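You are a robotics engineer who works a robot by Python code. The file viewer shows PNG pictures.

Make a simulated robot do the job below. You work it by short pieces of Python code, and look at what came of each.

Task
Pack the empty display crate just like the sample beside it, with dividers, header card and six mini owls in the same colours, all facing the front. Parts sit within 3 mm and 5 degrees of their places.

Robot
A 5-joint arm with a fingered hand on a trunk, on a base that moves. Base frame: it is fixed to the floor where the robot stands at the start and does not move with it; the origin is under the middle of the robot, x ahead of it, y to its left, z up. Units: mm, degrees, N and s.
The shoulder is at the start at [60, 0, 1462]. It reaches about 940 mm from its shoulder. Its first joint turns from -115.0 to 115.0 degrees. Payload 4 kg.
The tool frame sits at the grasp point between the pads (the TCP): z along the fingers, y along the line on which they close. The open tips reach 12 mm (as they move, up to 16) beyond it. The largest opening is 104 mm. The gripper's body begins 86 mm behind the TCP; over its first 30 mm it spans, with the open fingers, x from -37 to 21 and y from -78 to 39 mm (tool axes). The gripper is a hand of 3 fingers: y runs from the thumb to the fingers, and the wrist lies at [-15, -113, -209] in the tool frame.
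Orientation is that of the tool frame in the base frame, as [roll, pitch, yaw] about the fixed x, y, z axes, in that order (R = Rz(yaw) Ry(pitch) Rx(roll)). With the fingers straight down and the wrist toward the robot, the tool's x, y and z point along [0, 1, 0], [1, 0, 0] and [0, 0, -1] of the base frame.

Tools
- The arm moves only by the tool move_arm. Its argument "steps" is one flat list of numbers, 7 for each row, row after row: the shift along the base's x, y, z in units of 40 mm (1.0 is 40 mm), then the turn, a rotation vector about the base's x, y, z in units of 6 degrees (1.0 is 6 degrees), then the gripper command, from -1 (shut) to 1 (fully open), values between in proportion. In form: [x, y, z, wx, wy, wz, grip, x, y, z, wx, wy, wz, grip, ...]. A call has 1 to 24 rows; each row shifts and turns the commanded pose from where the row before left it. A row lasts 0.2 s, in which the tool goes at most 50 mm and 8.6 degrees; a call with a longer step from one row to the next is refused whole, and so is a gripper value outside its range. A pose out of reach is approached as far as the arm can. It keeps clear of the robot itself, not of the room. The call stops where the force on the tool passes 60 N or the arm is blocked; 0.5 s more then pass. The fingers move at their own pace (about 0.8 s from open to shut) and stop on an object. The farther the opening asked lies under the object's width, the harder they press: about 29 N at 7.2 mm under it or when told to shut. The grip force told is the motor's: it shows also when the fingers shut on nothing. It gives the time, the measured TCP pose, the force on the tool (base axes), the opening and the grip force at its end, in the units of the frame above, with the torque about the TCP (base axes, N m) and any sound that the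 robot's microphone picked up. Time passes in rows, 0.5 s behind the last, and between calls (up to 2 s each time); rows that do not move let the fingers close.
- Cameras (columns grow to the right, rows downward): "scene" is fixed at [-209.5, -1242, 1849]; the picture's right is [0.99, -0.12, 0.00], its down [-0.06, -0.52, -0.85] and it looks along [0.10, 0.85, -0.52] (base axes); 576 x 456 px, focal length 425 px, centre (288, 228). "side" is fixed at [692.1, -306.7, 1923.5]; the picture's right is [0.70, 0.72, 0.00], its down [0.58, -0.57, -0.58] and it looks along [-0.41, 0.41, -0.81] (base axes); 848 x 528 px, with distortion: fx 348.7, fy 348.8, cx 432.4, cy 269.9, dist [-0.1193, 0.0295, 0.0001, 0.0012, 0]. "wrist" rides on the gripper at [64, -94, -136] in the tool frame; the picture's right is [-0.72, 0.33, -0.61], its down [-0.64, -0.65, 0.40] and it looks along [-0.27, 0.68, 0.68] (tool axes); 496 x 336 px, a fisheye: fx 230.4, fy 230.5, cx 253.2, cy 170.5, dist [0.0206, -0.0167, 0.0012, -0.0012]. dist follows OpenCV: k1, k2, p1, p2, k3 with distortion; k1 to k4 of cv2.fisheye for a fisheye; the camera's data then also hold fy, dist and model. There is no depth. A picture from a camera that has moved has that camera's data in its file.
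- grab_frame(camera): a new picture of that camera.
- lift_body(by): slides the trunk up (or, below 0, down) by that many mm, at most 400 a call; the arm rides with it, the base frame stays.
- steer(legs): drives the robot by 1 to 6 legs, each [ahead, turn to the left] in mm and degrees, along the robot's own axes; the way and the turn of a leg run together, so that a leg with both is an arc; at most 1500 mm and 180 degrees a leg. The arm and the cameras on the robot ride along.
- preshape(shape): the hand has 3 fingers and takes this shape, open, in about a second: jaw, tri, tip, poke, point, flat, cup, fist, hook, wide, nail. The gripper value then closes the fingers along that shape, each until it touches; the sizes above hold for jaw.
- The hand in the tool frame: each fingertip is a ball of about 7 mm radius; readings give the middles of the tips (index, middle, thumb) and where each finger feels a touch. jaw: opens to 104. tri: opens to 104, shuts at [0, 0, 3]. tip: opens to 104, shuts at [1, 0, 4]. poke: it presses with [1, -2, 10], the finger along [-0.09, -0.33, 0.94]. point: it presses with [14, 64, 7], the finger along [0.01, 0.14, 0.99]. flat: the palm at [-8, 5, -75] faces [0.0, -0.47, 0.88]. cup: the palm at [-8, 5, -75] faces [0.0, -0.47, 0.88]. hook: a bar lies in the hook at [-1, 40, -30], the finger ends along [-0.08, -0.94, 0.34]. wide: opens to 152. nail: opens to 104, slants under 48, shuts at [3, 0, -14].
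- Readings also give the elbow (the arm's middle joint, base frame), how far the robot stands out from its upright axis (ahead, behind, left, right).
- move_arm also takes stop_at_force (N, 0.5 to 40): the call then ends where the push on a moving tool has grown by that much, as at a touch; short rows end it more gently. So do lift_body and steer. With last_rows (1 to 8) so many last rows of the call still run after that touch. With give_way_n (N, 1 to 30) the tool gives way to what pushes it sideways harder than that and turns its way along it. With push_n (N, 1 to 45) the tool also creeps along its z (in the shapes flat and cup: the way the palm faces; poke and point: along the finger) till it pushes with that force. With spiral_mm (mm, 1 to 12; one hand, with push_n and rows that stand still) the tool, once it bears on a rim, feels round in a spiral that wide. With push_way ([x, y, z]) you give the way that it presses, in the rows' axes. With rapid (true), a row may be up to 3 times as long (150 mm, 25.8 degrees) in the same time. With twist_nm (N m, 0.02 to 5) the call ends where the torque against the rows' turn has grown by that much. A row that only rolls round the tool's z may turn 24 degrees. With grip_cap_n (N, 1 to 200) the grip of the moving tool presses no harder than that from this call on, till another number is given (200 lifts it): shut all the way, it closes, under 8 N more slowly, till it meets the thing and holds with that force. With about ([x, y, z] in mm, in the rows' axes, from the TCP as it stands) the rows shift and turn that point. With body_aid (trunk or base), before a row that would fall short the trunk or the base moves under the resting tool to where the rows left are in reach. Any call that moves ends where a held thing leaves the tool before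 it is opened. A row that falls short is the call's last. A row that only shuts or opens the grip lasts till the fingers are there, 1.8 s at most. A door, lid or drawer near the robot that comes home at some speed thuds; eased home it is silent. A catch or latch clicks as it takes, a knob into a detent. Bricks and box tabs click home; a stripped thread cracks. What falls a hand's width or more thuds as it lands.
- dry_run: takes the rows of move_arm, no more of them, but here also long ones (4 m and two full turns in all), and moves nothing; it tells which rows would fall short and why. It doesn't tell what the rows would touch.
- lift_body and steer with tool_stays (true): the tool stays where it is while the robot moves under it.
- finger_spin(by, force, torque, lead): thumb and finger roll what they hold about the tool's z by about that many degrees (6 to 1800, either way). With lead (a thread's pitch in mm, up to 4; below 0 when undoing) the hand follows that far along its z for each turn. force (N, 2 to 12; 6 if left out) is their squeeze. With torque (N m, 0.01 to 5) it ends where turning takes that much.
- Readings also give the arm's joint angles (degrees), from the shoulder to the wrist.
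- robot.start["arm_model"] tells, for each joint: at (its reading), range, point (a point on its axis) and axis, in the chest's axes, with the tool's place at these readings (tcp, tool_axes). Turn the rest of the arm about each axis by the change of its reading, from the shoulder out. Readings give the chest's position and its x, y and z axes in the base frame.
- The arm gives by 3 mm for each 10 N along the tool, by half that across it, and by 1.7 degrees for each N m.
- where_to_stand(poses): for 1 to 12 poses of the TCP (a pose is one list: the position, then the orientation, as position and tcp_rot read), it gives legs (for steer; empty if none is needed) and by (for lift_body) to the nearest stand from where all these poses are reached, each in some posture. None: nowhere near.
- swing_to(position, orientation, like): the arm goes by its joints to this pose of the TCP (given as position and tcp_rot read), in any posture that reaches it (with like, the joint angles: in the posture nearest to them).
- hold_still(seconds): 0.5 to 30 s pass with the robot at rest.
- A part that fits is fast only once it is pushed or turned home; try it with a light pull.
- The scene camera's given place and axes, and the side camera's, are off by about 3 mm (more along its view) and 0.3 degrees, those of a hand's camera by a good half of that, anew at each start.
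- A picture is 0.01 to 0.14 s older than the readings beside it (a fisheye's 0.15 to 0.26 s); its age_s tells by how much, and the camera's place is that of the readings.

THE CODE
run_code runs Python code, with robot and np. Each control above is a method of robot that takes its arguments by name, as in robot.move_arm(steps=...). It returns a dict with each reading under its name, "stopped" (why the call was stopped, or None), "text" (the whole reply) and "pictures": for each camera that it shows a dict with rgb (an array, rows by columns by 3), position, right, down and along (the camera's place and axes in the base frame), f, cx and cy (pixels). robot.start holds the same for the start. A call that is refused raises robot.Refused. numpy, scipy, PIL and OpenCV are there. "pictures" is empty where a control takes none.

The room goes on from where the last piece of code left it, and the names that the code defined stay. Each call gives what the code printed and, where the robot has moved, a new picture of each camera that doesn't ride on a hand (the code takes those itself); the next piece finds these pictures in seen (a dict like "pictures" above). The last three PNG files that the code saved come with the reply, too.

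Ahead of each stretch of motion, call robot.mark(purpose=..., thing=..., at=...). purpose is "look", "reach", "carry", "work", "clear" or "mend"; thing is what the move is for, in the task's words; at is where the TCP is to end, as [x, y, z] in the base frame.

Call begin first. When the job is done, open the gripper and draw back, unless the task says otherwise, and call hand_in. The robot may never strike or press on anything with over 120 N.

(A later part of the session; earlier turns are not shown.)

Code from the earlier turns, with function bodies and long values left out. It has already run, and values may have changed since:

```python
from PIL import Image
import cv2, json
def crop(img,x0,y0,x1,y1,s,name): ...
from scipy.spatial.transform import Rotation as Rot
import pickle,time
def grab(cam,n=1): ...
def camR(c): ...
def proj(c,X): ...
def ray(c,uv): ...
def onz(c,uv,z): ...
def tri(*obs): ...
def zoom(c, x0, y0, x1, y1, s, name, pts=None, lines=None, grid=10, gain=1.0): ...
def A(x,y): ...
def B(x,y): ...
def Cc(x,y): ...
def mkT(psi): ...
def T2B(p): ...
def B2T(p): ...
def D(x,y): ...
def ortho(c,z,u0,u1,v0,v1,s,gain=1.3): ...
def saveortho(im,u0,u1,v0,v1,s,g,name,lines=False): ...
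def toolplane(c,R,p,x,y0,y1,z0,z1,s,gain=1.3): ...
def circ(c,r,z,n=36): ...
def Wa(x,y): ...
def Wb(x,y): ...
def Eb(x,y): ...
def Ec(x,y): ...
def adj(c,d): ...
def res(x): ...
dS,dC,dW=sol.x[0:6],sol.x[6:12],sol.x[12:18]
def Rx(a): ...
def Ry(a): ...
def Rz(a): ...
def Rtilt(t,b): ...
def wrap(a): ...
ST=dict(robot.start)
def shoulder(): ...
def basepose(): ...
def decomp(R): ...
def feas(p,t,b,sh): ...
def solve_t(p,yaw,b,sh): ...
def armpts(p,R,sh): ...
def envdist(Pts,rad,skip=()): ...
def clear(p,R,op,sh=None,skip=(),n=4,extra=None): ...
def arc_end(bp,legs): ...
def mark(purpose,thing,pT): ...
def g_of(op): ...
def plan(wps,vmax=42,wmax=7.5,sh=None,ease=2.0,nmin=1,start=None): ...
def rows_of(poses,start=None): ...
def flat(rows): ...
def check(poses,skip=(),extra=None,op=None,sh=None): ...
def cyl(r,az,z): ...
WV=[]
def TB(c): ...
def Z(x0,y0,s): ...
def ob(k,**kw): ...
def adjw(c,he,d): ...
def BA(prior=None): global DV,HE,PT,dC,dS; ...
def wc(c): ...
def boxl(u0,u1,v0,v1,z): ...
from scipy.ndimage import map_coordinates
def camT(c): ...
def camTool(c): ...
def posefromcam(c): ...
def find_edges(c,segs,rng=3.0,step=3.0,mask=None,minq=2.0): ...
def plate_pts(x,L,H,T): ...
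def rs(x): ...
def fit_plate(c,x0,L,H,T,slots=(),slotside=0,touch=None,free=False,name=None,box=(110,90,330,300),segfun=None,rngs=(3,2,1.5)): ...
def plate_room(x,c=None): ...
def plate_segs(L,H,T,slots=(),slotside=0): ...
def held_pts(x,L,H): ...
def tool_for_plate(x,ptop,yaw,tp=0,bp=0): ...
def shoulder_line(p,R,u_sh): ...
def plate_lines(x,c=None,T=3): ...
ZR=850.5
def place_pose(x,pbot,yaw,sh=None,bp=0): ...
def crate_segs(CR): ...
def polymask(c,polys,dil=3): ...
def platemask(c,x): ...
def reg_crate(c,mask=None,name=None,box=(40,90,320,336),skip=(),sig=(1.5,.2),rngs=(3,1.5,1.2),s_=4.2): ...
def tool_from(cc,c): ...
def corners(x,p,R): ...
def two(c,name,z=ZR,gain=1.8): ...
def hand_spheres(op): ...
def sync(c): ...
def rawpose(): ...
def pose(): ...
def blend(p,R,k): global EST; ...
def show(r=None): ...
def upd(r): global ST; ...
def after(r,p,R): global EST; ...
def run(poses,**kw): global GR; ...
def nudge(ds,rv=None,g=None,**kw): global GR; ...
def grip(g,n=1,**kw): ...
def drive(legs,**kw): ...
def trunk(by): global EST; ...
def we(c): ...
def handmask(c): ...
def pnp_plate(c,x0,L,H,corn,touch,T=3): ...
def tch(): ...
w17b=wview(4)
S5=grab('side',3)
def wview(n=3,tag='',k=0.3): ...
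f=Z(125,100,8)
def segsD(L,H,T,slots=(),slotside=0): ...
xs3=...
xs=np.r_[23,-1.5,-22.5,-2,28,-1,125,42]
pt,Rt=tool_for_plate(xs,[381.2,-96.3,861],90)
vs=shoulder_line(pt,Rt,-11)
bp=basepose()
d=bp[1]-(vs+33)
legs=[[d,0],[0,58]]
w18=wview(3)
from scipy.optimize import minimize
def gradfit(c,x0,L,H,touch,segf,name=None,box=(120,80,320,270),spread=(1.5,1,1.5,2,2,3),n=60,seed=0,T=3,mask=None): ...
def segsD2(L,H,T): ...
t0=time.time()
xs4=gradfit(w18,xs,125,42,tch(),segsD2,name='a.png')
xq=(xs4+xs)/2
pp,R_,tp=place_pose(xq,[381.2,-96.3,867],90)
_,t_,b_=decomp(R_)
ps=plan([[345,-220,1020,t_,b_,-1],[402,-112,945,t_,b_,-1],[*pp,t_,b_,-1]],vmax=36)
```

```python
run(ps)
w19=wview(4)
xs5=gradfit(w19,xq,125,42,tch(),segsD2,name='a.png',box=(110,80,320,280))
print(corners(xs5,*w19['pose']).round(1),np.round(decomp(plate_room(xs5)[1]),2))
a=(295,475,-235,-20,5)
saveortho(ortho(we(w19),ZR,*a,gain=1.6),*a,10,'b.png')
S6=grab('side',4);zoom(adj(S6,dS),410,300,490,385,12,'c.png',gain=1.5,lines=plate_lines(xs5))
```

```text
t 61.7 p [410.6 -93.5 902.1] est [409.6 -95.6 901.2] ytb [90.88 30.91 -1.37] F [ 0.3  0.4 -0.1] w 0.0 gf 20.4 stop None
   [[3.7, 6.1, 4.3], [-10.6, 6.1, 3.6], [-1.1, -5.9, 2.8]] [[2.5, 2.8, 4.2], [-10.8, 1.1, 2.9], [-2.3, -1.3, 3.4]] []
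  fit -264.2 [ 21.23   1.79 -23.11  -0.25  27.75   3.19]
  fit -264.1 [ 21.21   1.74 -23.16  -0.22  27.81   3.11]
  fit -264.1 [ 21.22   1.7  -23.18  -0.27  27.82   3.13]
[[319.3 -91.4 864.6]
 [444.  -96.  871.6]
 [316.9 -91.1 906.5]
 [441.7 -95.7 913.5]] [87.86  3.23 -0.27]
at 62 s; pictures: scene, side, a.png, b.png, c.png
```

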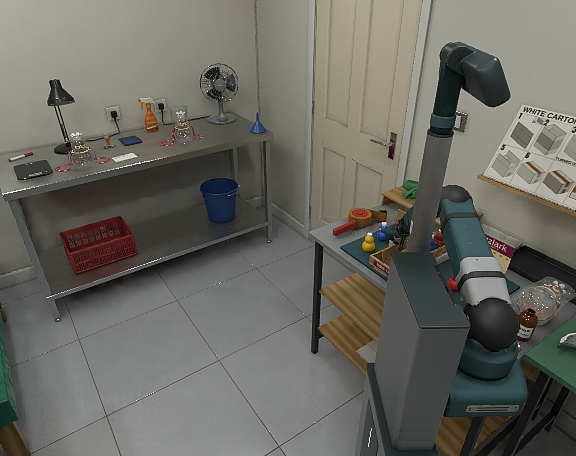

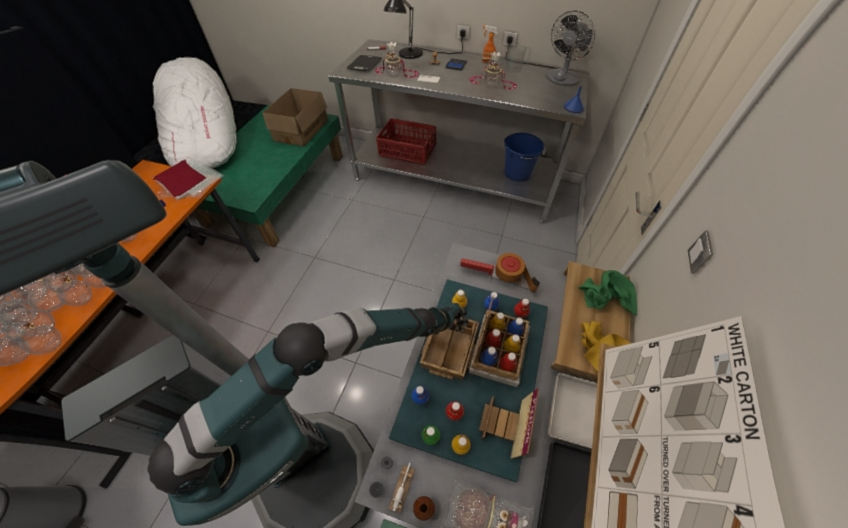

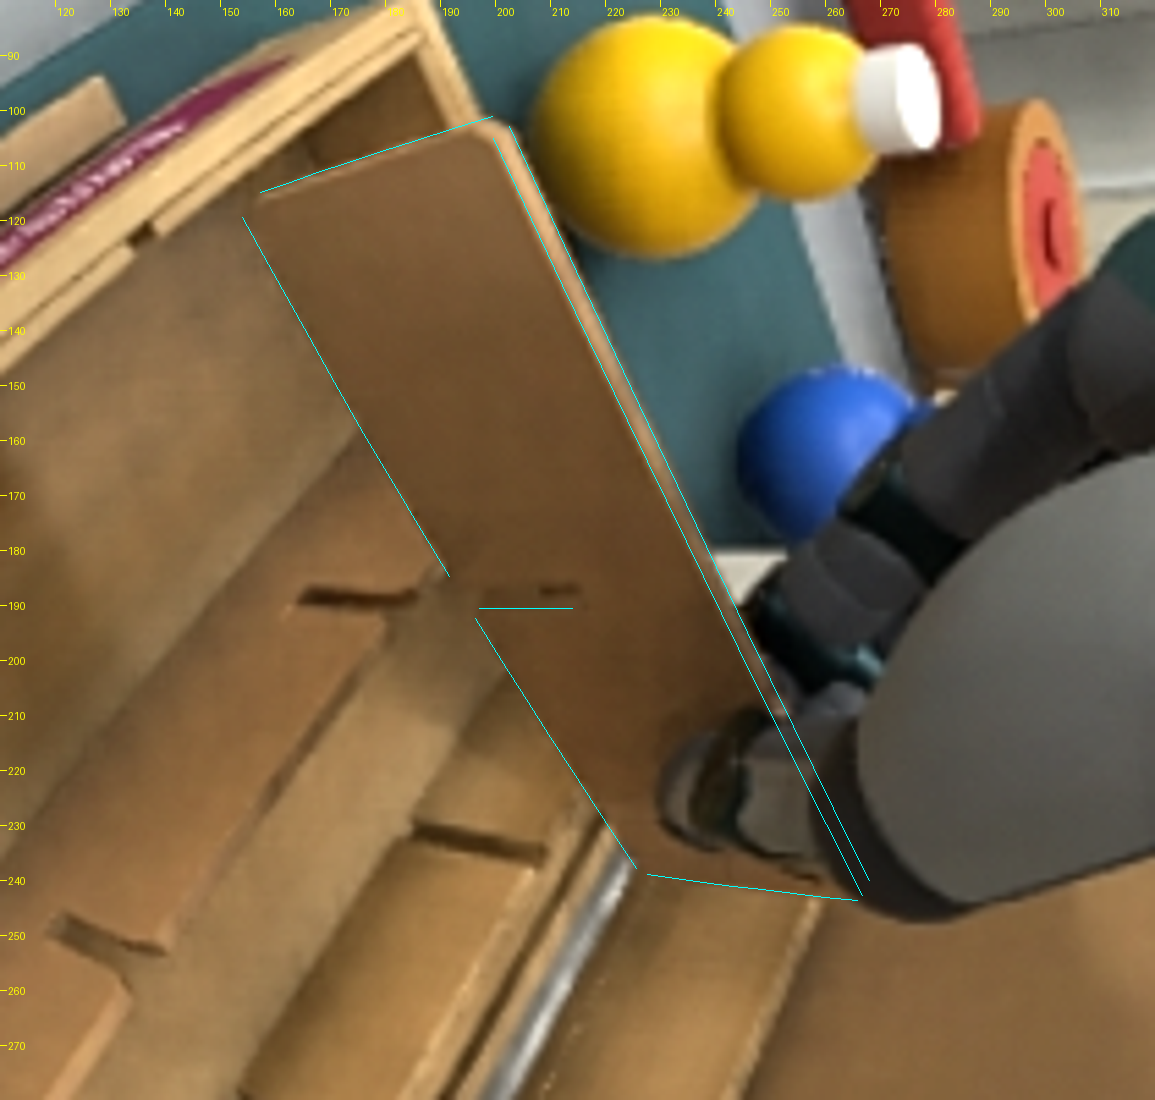

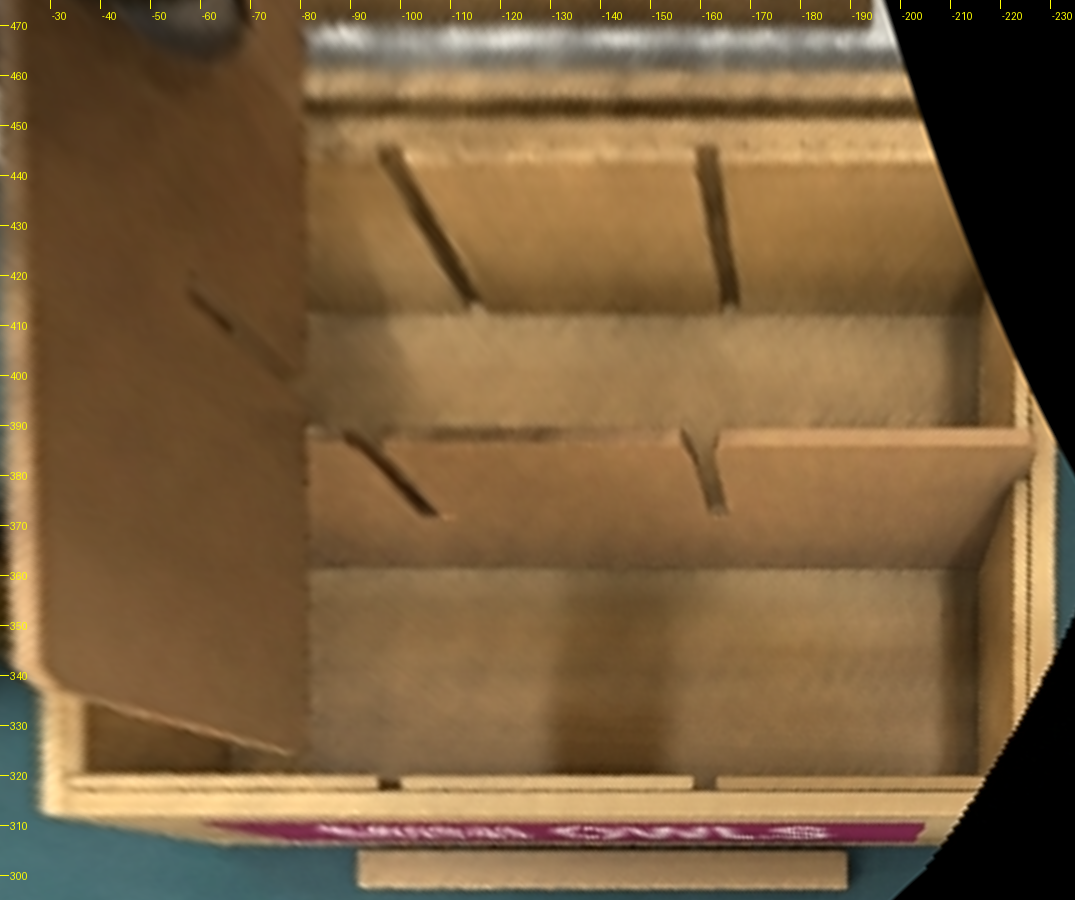

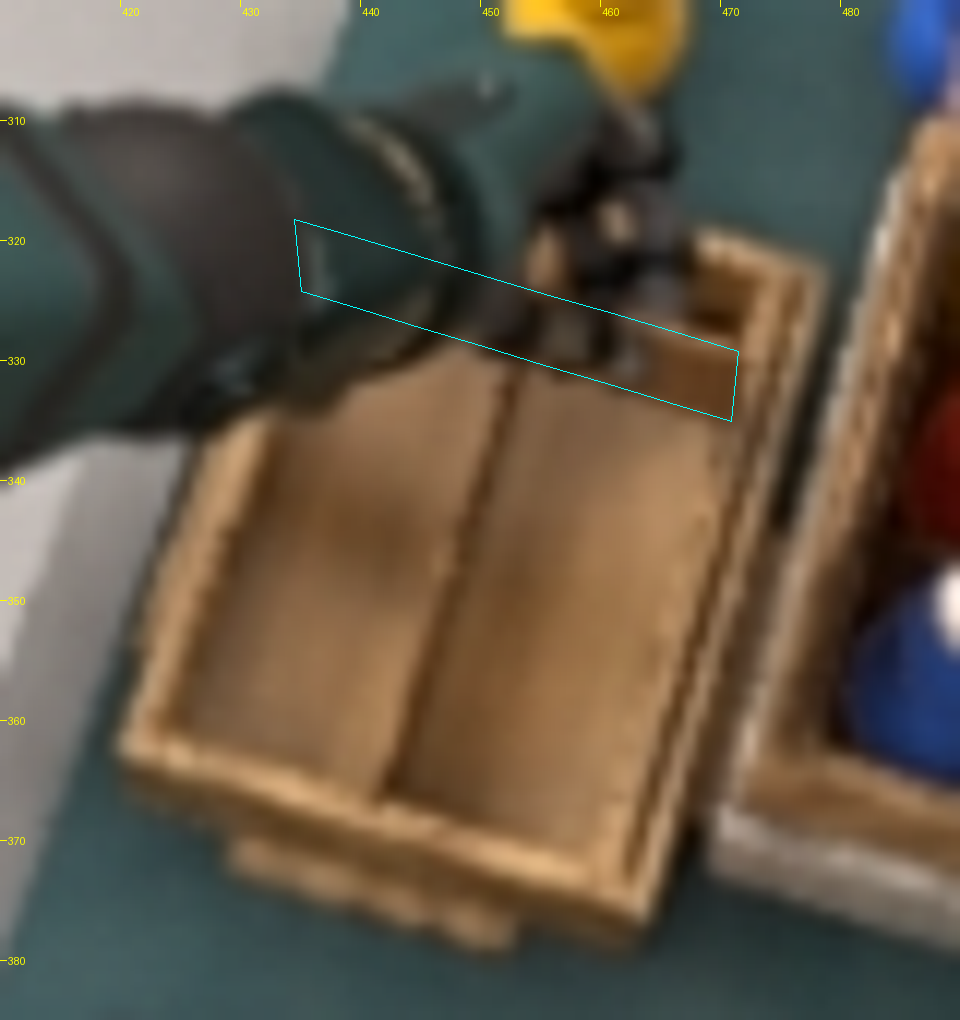

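```python
pp,R_,tp=place_pose(xs5,[380.1,-99.5,866],89.64,bp=-2);_,t_,b_=decomp(R_);print(pp,t_,b_,tp)
p,R=pose();_,t0_,b0_=decomp(R);d=pp-p;print(d)
nudge([d*.5,d*.5,[0,0,-3],[0,0,-3.5]],rv=[((t_-t0_)/2,(b_-b0_)/2)]*2+[(0,0)]*2,stop_at_force=3)
w20=wview(4)
xs6=gradfit(w20,xs5,125,42,tch(),segsD2,name='a.png',box=(110,80,320,280),spread=(1,1,1,1.5,1.5,2))
print(corners(xs6,*w20['pose']).round(1),np.round(decomp(plate_room(xs6)[1]),2))
a=(300,465,-175,-60,7)
saveortho(ortho(we(w20),ZR+2,*a,gain=1.8),*a,10,'b.png')
```

```text
[407.315093   -98.92671835 899.54708689] 31.853969142447518 -3.213394250056076 4.229615448492235
[-2.10669976 -3.94355177 -1.60279914]
t 62.8 p [407.7 -99.2 893.4] est [407.4 -99.  893.1] ytb [92.55 31.85 -3.14] F [ 0.3 -0.7  0.5] w 0.0 gf 20.1 stop None
   [[3.7, 6.1, 4.3], [-10.6, 6.1, 3.6], [-1.1, -5.9, 2.8]] [[3.7, 2.1, 4.1], [-10.9, 1.0, 2.9], [-2.0, -1.5, 3.8]] []
  fit -253.7 [ 21.34   1.7  -22.91  -0.47  27.8    3.32]
  fit -253.1 [ 21.25   1.36 -23.38  -0.56  27.9    3.1 ]
  fit -253.1 [ 21.25   1.33 -23.4   -0.58  27.9    3.1 ]
[[318.2 -98.6 855. ]
 [442.9 -99.2 864. ]
 [315.1 -97.3 896.8]
 [439.8 -97.9 905.9]] [89.61  4.15 -1.74]
at 63 s; pictures: scene, side, a.png, b.png
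```

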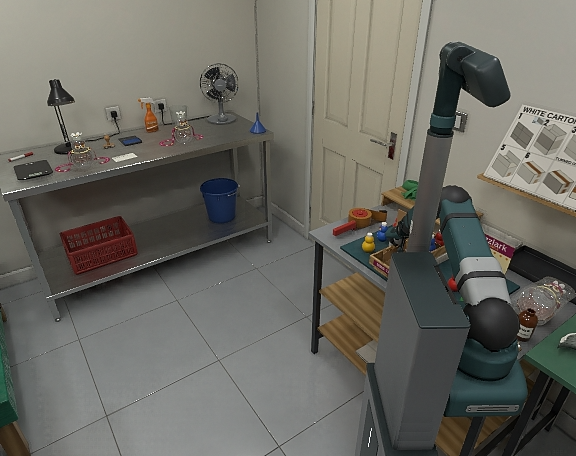

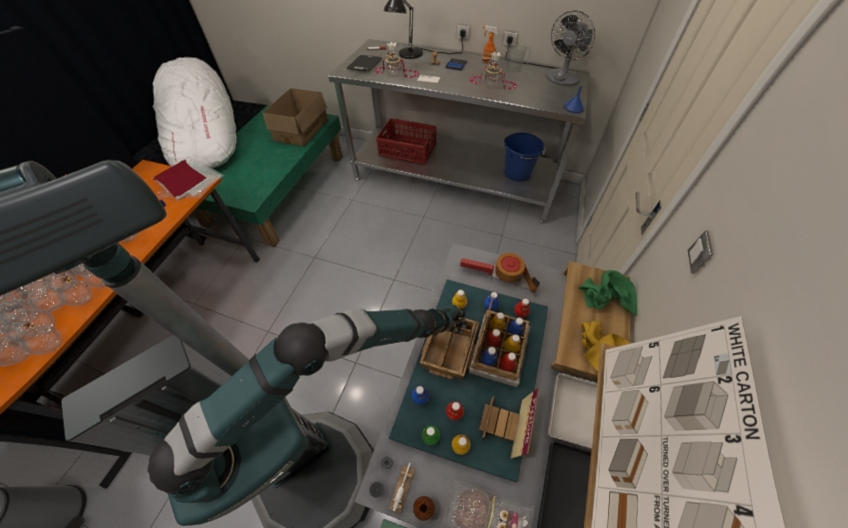

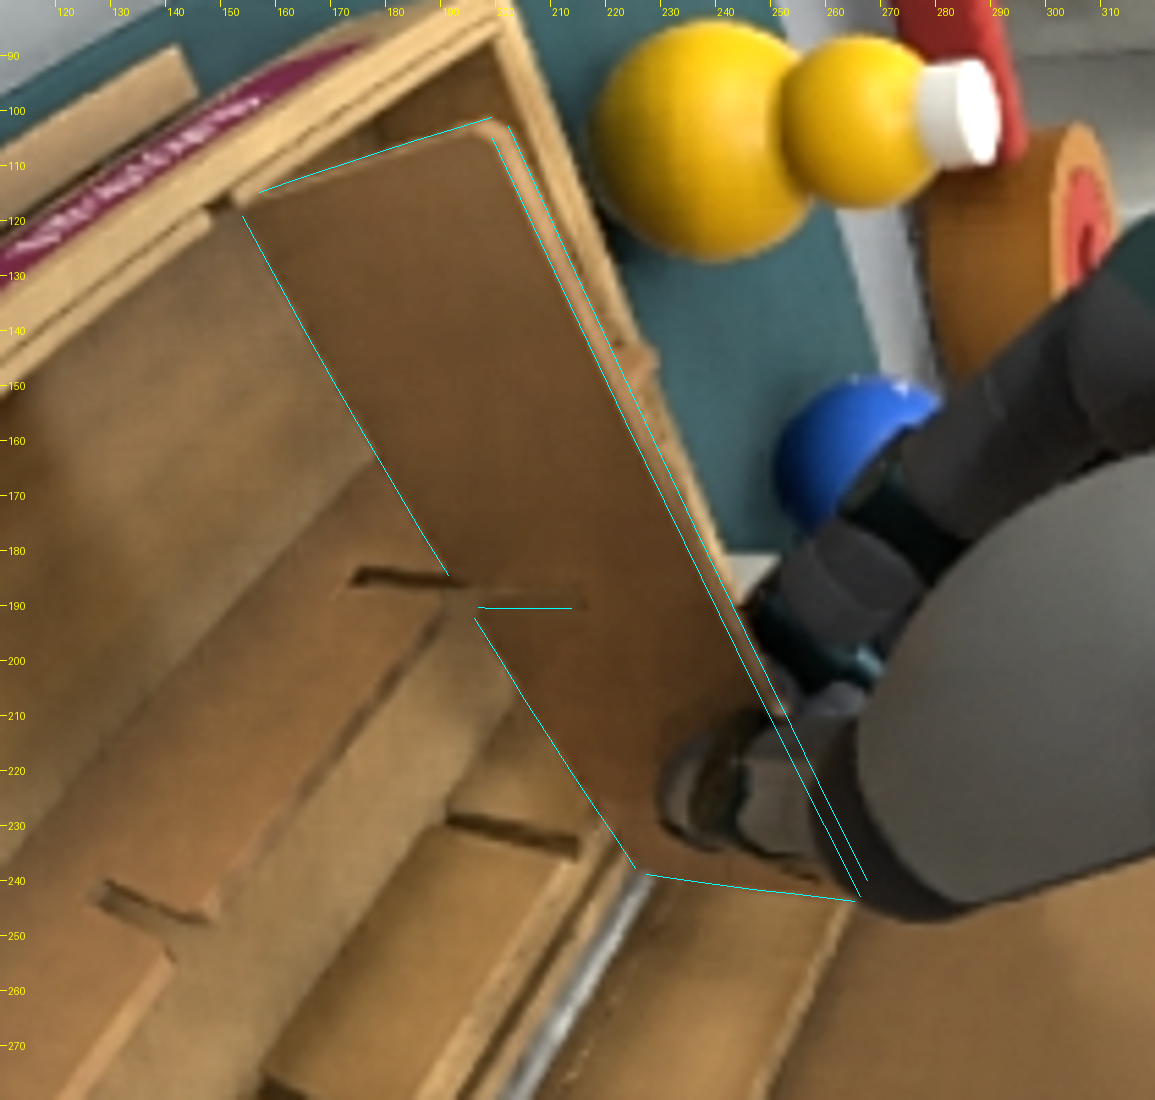

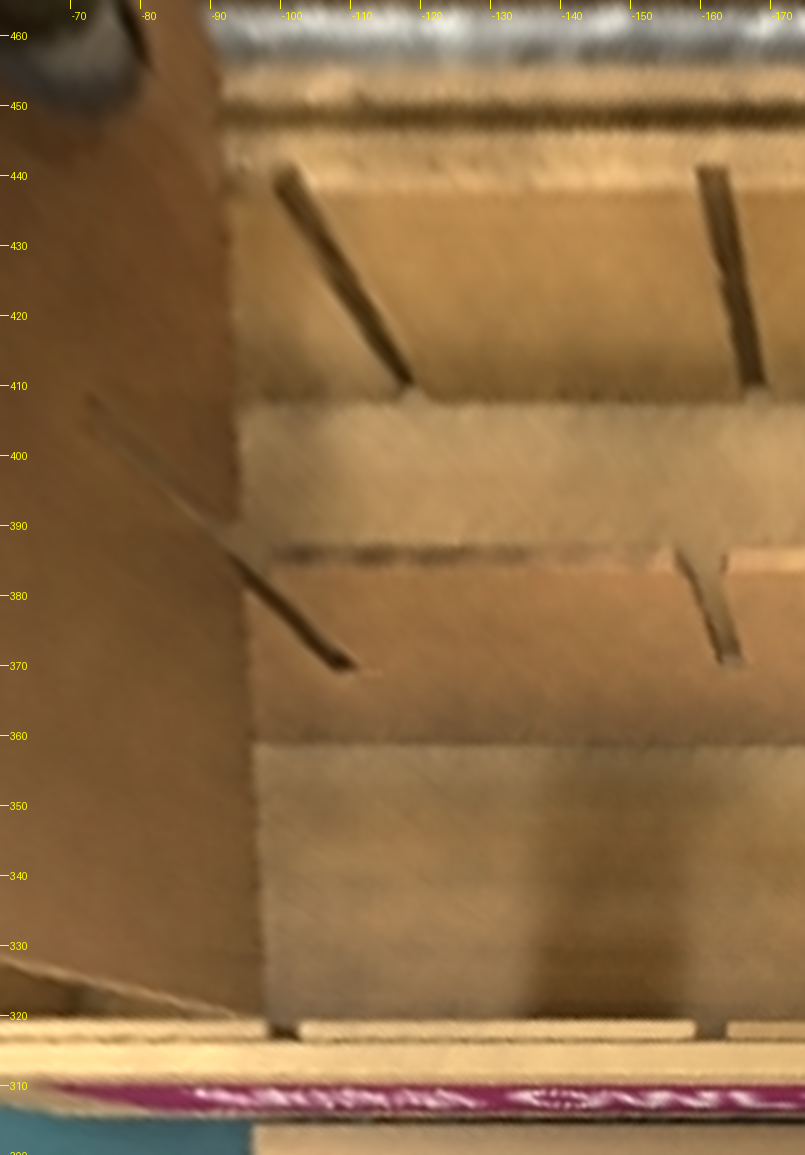

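```python
nudge([[0,-0.3,-2],[0,0,-3],[0,0,-3],[0.2,0,-3],[0.2,0,-3],[0.1,0,-2],[0,0,-2]],stop_at_force=3)
w21=wview(4)
xs7=gradfit(w21,xs6,125,42,tch(),segsD2,name='a.png',box=(110,70,320,280),spread=(1,1,1.5,1.5,2,2))
print(corners(xs7,*w21['pose']).round(1),np.round(decomp(plate_room(xs7)[1]),2))
a=(300,465,-175,-60,7)
saveortho(ortho(we(w21),ZR+.5,*a,gain=1.8),*a,10,'b.png')
```

```text
t 64.6 p [408.5 -99.7 881.7] est [408.5 -99.7 881.7] ytb [92.55 31.85 -3.14] F [ 2.5 -0.   0.3] w 0.0 gf 20.3 stop stopped in row 6: the force on the tool changed by as much as was asked; the commanded pose now lies on the row's line, as far along as the tool got
   [[3.7, 6.1, 4.3], [-10.6, 6.1, 3.6], [-1.9, -6.7, 3.9]] [[2.7, 1.9, 4.2], [-11.2, 1.8, 2.9], [-1.6, -1.1, 2.8]] ["stopped in row 6: the force on the tool changed by as much as was asked; the commanded pose now lies on the row's line, as far along as the tool got"]
  fit -262.2 [ 18.97   2.11 -24.69   0.64  31.65   3.12]
  fit -261.1 [ 19.13   1.56 -24.82  -0.23  32.58   2.76]
  fit -261.1 [ 19.16   1.57 -24.82  -0.22  32.56   2.77]
[[ 316.8  -99.4  850.6]
 [ 441.8 -100.5  851.4]
 [ 316.6  -97.2  892.5]
 [ 441.6  -98.4  893.3]] [89.44  0.37 -2.88]
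at 65 s; pictures: scene, side, a.png, b.png
```

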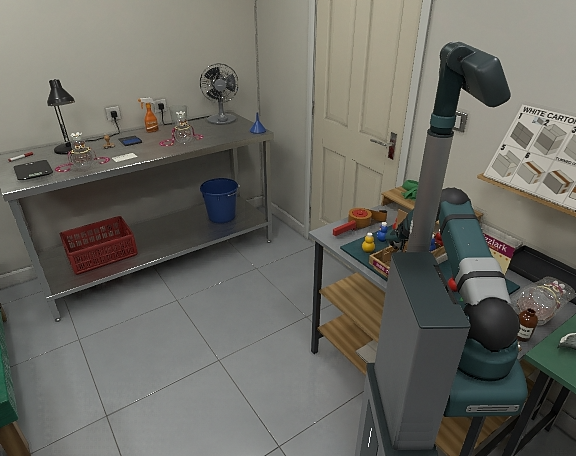

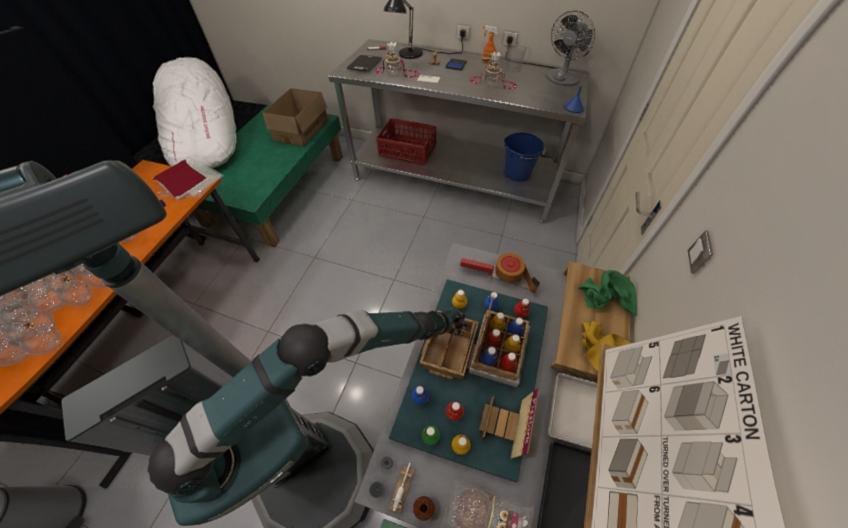

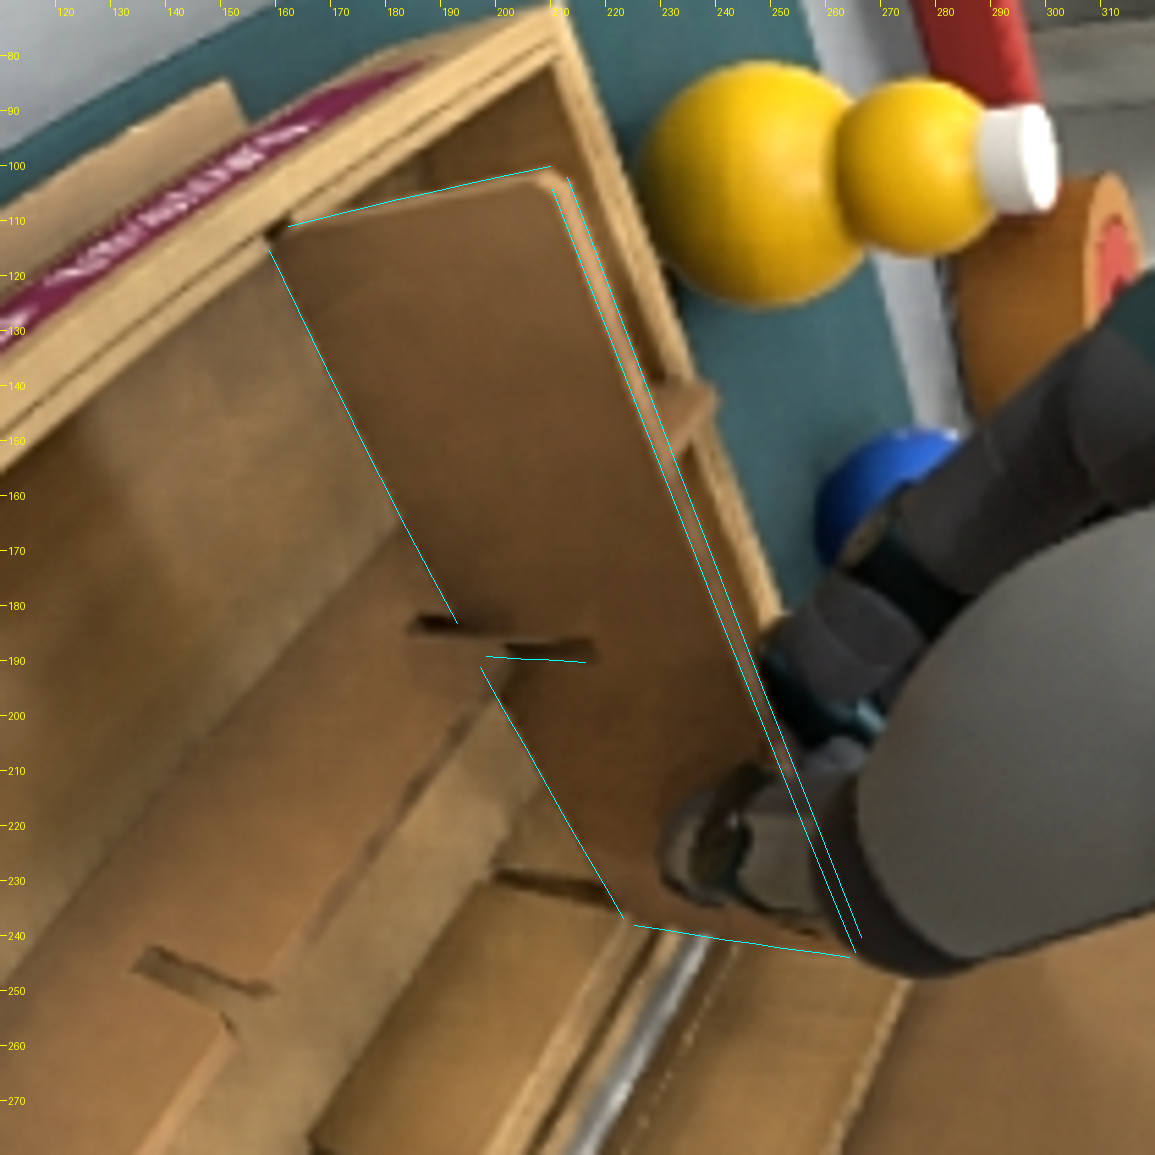

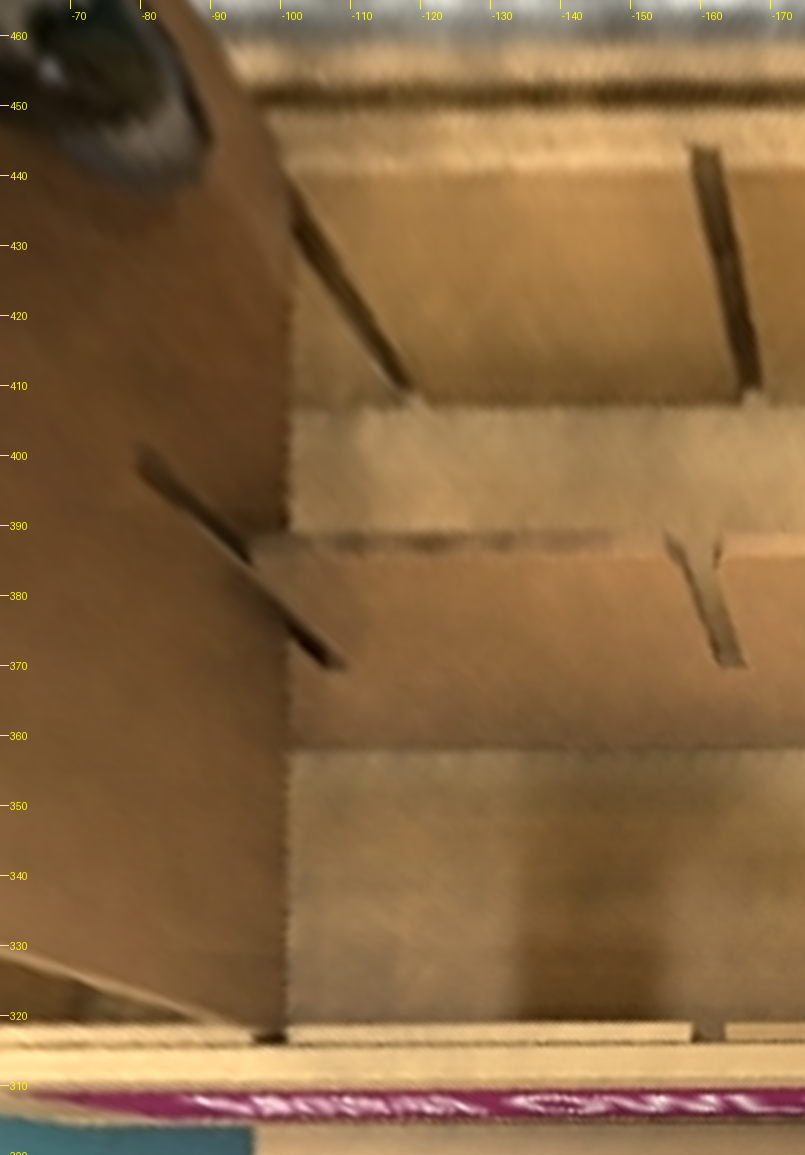

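```python
nudge([[0.2,0.6,0.3],[0.1,0.6,0],[0,0,-1.5],[0,0,-2],[0,0,-2]],stop_at_force=3.5)
w22=wview(4)
xs8=gradfit(w22,xs7,125,42,tch(),segsD2,name='a.png',box=(110,70,320,280),spread=(1,1,1.5,1.5,2,2))
print(corners(xs8,*w22['pose']).round(1),np.round(decomp(plate_room(xs8)[1]),2))
saveortho(ortho(we(w22),ZR+.5,*a,gain=1.8),*a,10,'b.png')
```

```text
t 66.3 p [408.9 -97.6 880.5] est [408.9 -97.6 880.5] ytb [92.55 31.85 -3.14] F [1.2 0.1 0.9] w 0.0 gf 19.9 stop stopped in row 5: the force on the tool changed by as much as was asked; the commanded pose now lies on the row's line, as far along as the tool got
   [[3.7, 6.1, 4.3], [-10.6, 6.1, 3.6], [-1.9, -6.7, 3.9]] [[2.6, 2.2, 4.4], [-10.8, 2.2, 2.9], [-2.1, -0.9, 3.2]] ["stopped in row 5: the force on the tool changed by as much as was asked; the commanded pose now lies on the row's line, as far along as the tool got"]
  fit -258.6 [ 18.43   2.27 -24.92   1.88  32.74   2.15]
  fit -258.5 [ 18.41   2.26 -24.91   1.88  32.76   2.15]
  fit -258.5 [ 18.43   2.24 -24.97   1.9   32.74   2.13]
[[316.6 -99.1 850.9]
 [441.6 -99.2 849.4]
 [317.1 -95.9 892.8]
 [442.1 -96.  891.2]] [90.02 -0.73 -4.37]
at 66 s; pictures: scene, side, a.png, b.png
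```

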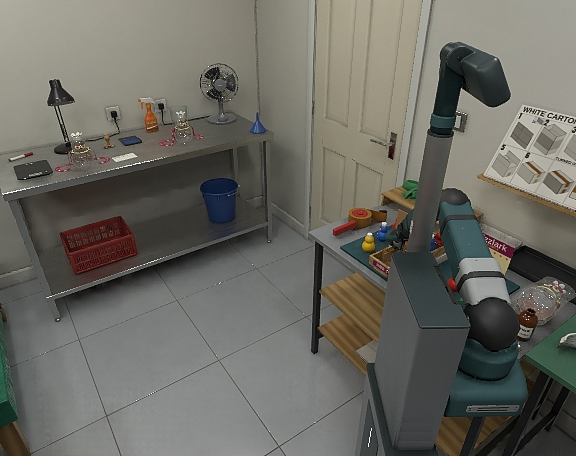

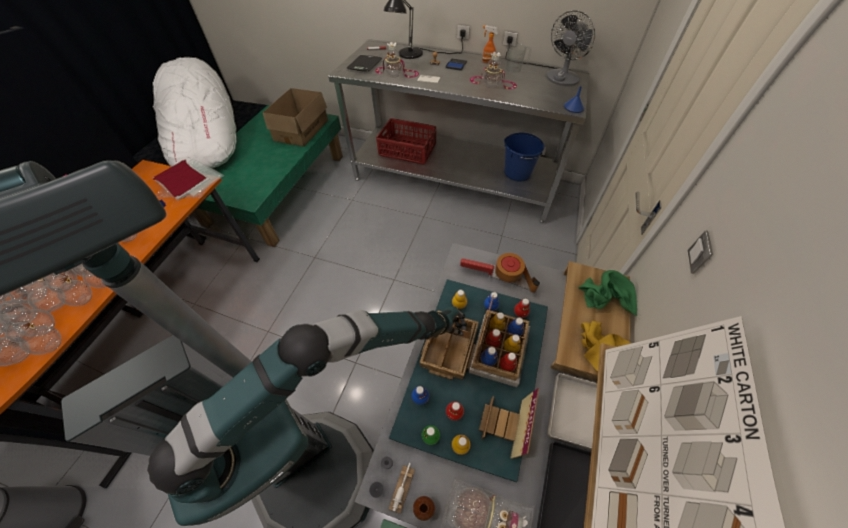

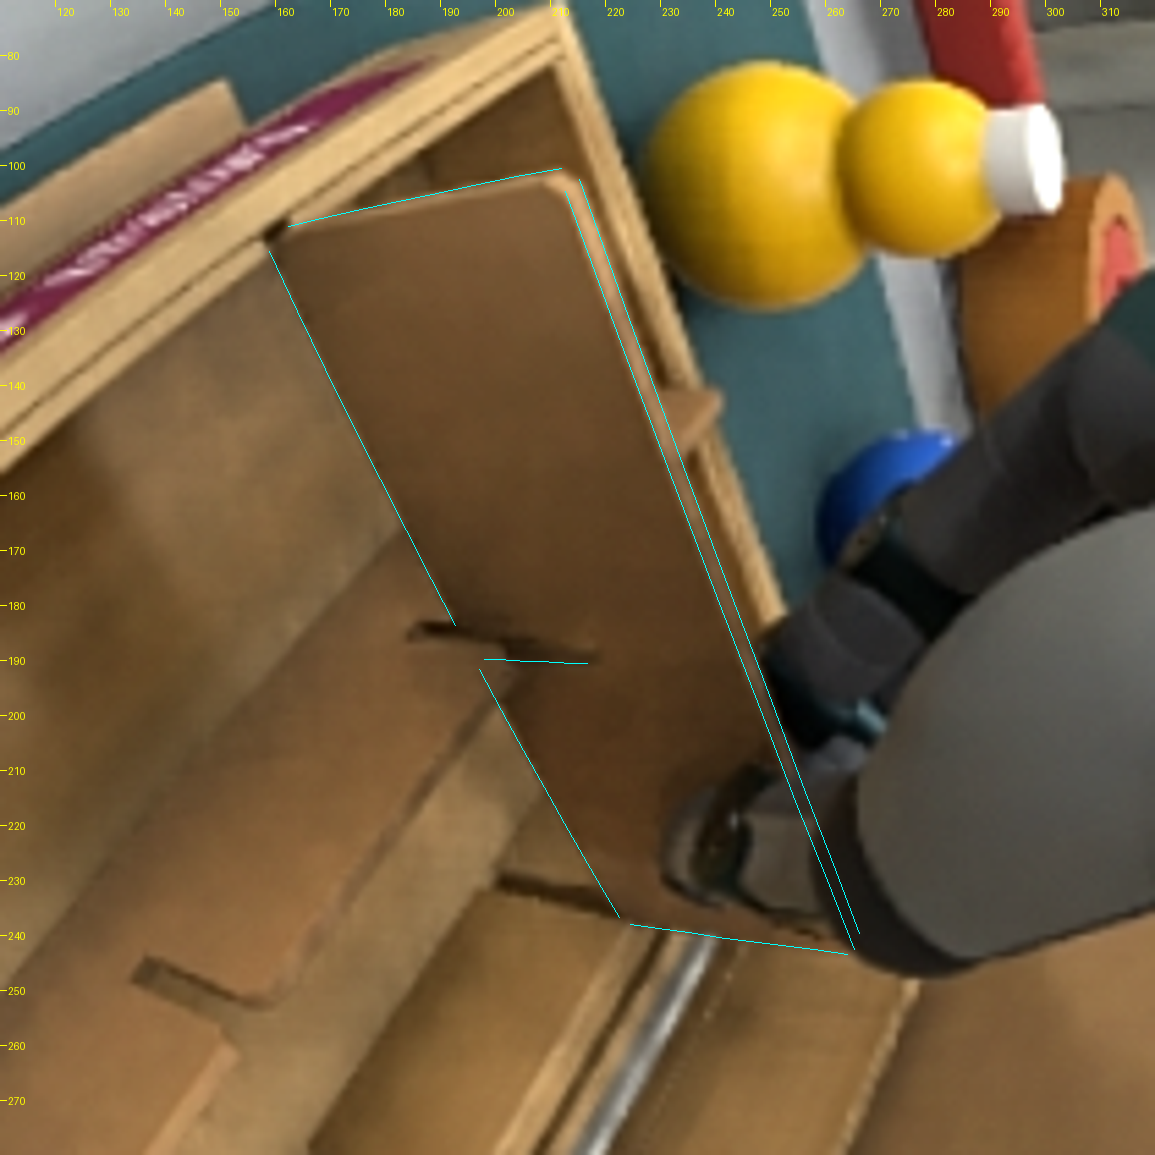

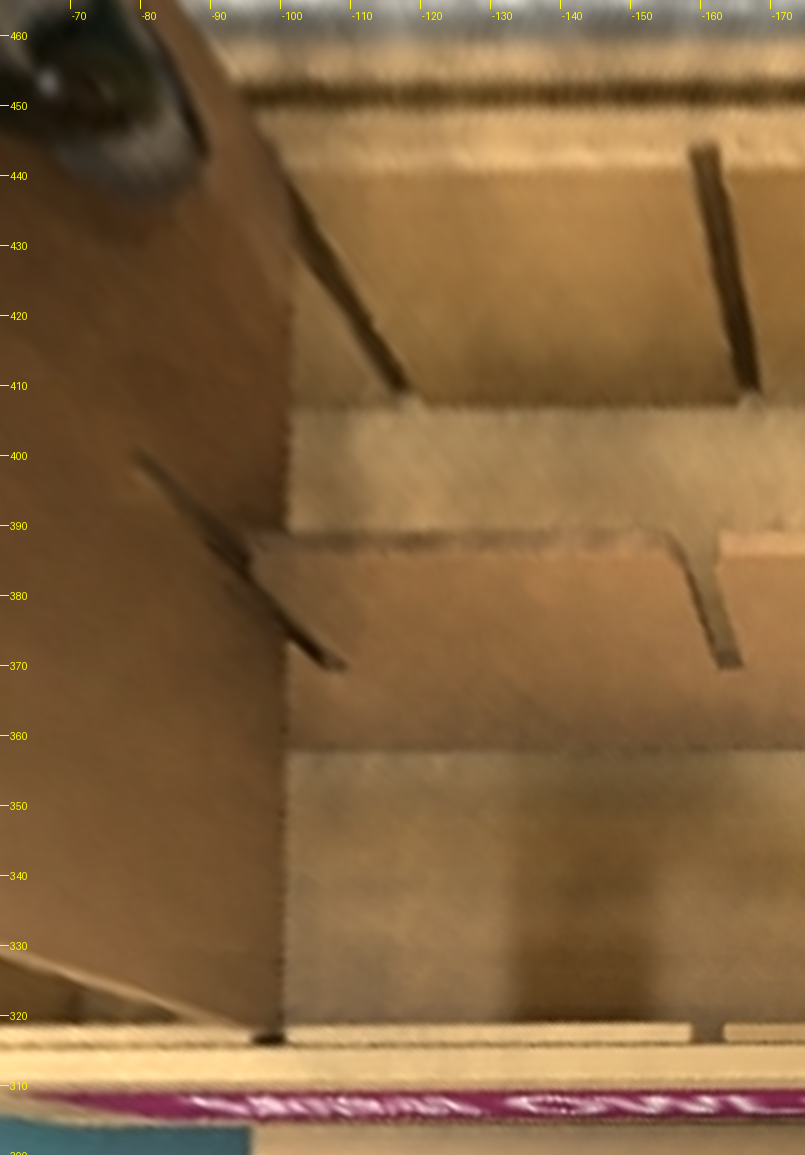

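```python
nudge([[0,0,2],[-0.3,1.0,0.3],[0,0,0]])
w23=wview(4)
xs9=gradfit(w23,xs8,125,42,tch(),segsD2,spread=(1,1,1,1,1,1.5))
print(corners(xs9,*w23['pose']).round(1),np.round(decomp(plate_room(xs9)[1]),2))
def two2(c,name,z=ZR+.5,v=-98,gain=1.8):
    a1=(308,338,v-15,v+15,18);a2=(425,455,v-15,v+15,18)
    saveortho(ortho(c,z,*a1,gain=gain),*a1,5,'t1.png');saveortho(ortho(c,z,*a2,gain=gain),*a2,5,'t2.png')
    I1=Image.open('t1.png');I2=Image.open('t2.png');I=Image.new('RGB',(I1.width*2+10,I1.height));I.paste(I1,(0,0));I.paste(I2,(I1.width+10,0))
    import os;os.remove('t1.png');os.remove('t2.png');I.save(name)
two2(we(w22),'a.png');two2(we(w23),'b.png')
```

```text
t 67.1 p [407.4 -97.  882.7] est [408.  -96.7 882.9] ytb [92.55 31.85 -3.14] F [ 0.3 -0.9  0.8] w 0.0 gf 20.3 stop None
   [[3.7, 6.1, 4.3], [-10.6, 6.1, 3.6], [-1.9, -6.7, 3.9]] [[2.2, 1.7, 2.8], [-11.5, 1.5, 2.4], [-1.3, -1.2, 2.8]] []
  fit -259.3 [ 19.26   1.99 -24.57   1.73  31.51   2.37]
  fit -259.0 [ 19.09   1.72 -24.76   1.76  31.75   2.02]
  fit -258.5 [ 19.11   1.4  -24.78   1.15  32.35   1.72]
[[316.2 -98.  851.2]
 [441.1 -98.2 852.2]
 [315.8 -95.  893.1]
 [440.8 -95.2 894.1]] [89.88  0.49 -4.11]
at 67 s; pictures: scene, side, a.png, b.png
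```

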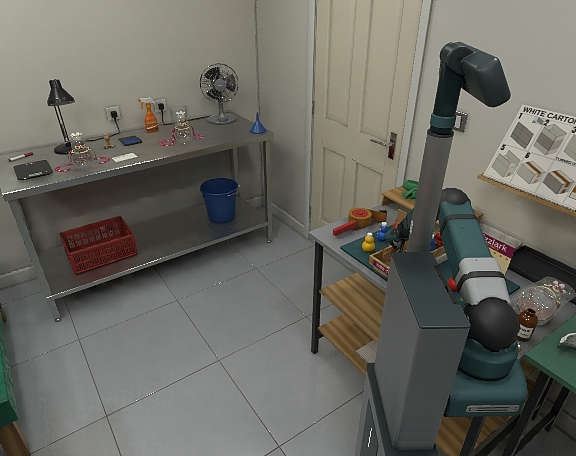

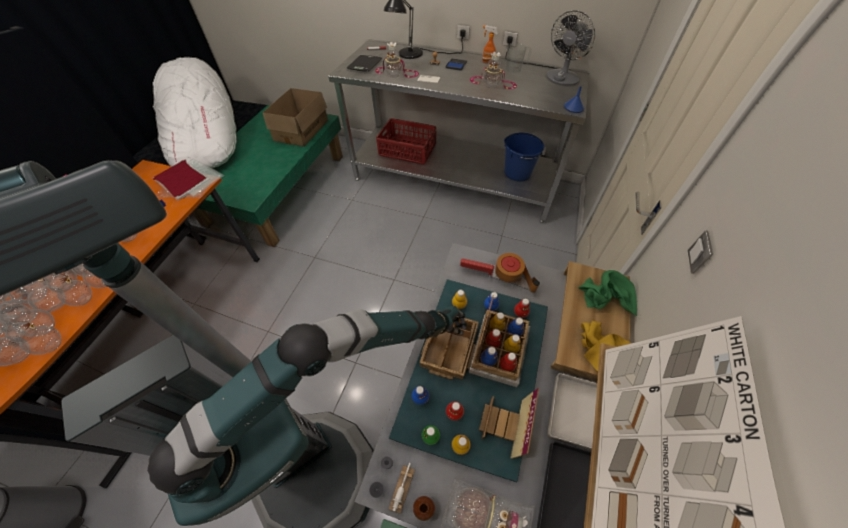

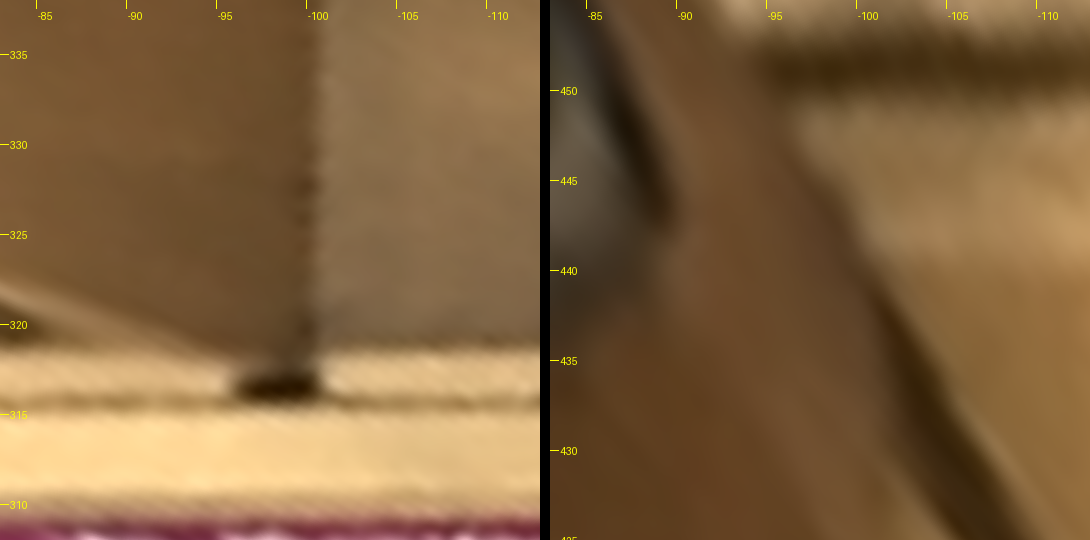

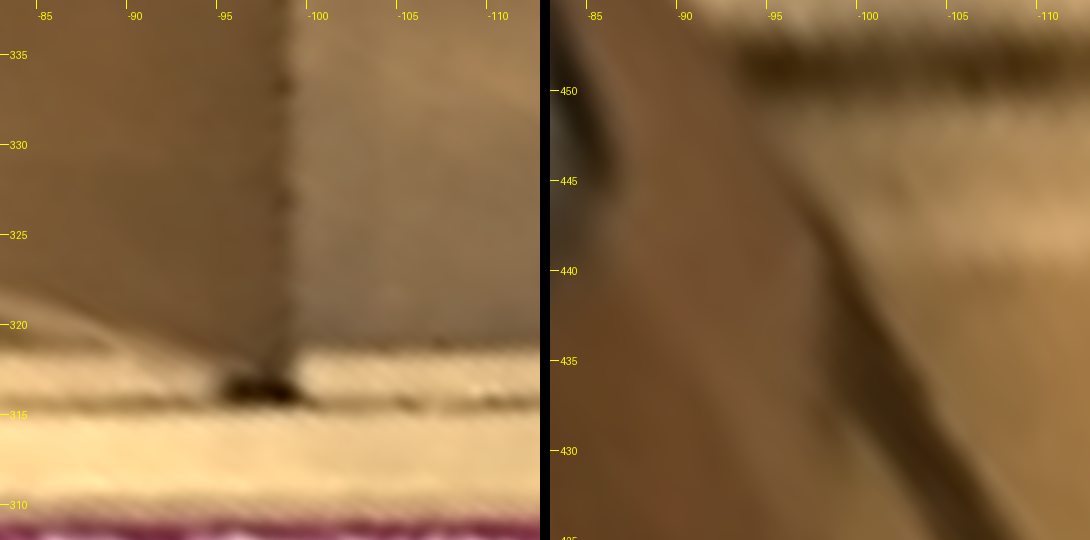

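```python
mark('work','short divider',[408.5,-98.5,849])
nudge([[0,0,-1.5],[0,0,-2],[0,0,-2],[0,-0.3,-2],[0,-0.3,-2.5]],stop_at_force=3.5)
w24=wview(4)
xs10=gradfit(w24,xs9,125,42,tch(),segsD2,spread=(1,1,1.5,1.5,2,2),name='a.png',box=(110,70,320,280))
print(corners(xs10,*w24['pose']).round(1),np.round(decomp(plate_room(xs10)[1]),2))
two2(we(w24),'b.png')
```

```text
t 68.4 p [407.4 -97.4 880.9] est [407.4 -97.4 880.9] ytb [92.55 31.85 -3.14] F [2.5 0.5 1.7] w 0.0 gf 19.4 stop stopped in row 4: the force on the tool changed by as much as was asked; the commanded pose now lies on the row's line, as far along as the tool got
   [[3.7, 6.1, 4.3], [-10.6, 6.1, 3.6], [-1.9, -6.7, 3.9]] [[2.9, 2.4, 3.3], [-11.7, 1.7, 2.9], [-1.7, -1.6, 3.0]] ["stopped in row 4: the force on the tool changed by as much as was asked; the commanded pose now lies on the row's line, as far along as the tool got"]
  fit -251.7 [ 18.46   2.42 -25.08   3.55  32.9    1.91]
  fit -251.7 [ 18.48   2.35 -25.18   3.54  32.92   1.83]
  fit -251.6 [ 18.45   2.38 -25.23   3.5   32.72   1.97]
[[315.9 -98.9 851.8]
 [440.9 -99.5 850. ]
 [316.5 -94.5 893.6]
 [441.5 -95.1 891.8]] [89.8  -0.84 -6.  ]
at 68 s; pictures: scene, side, a.png, b.png
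```

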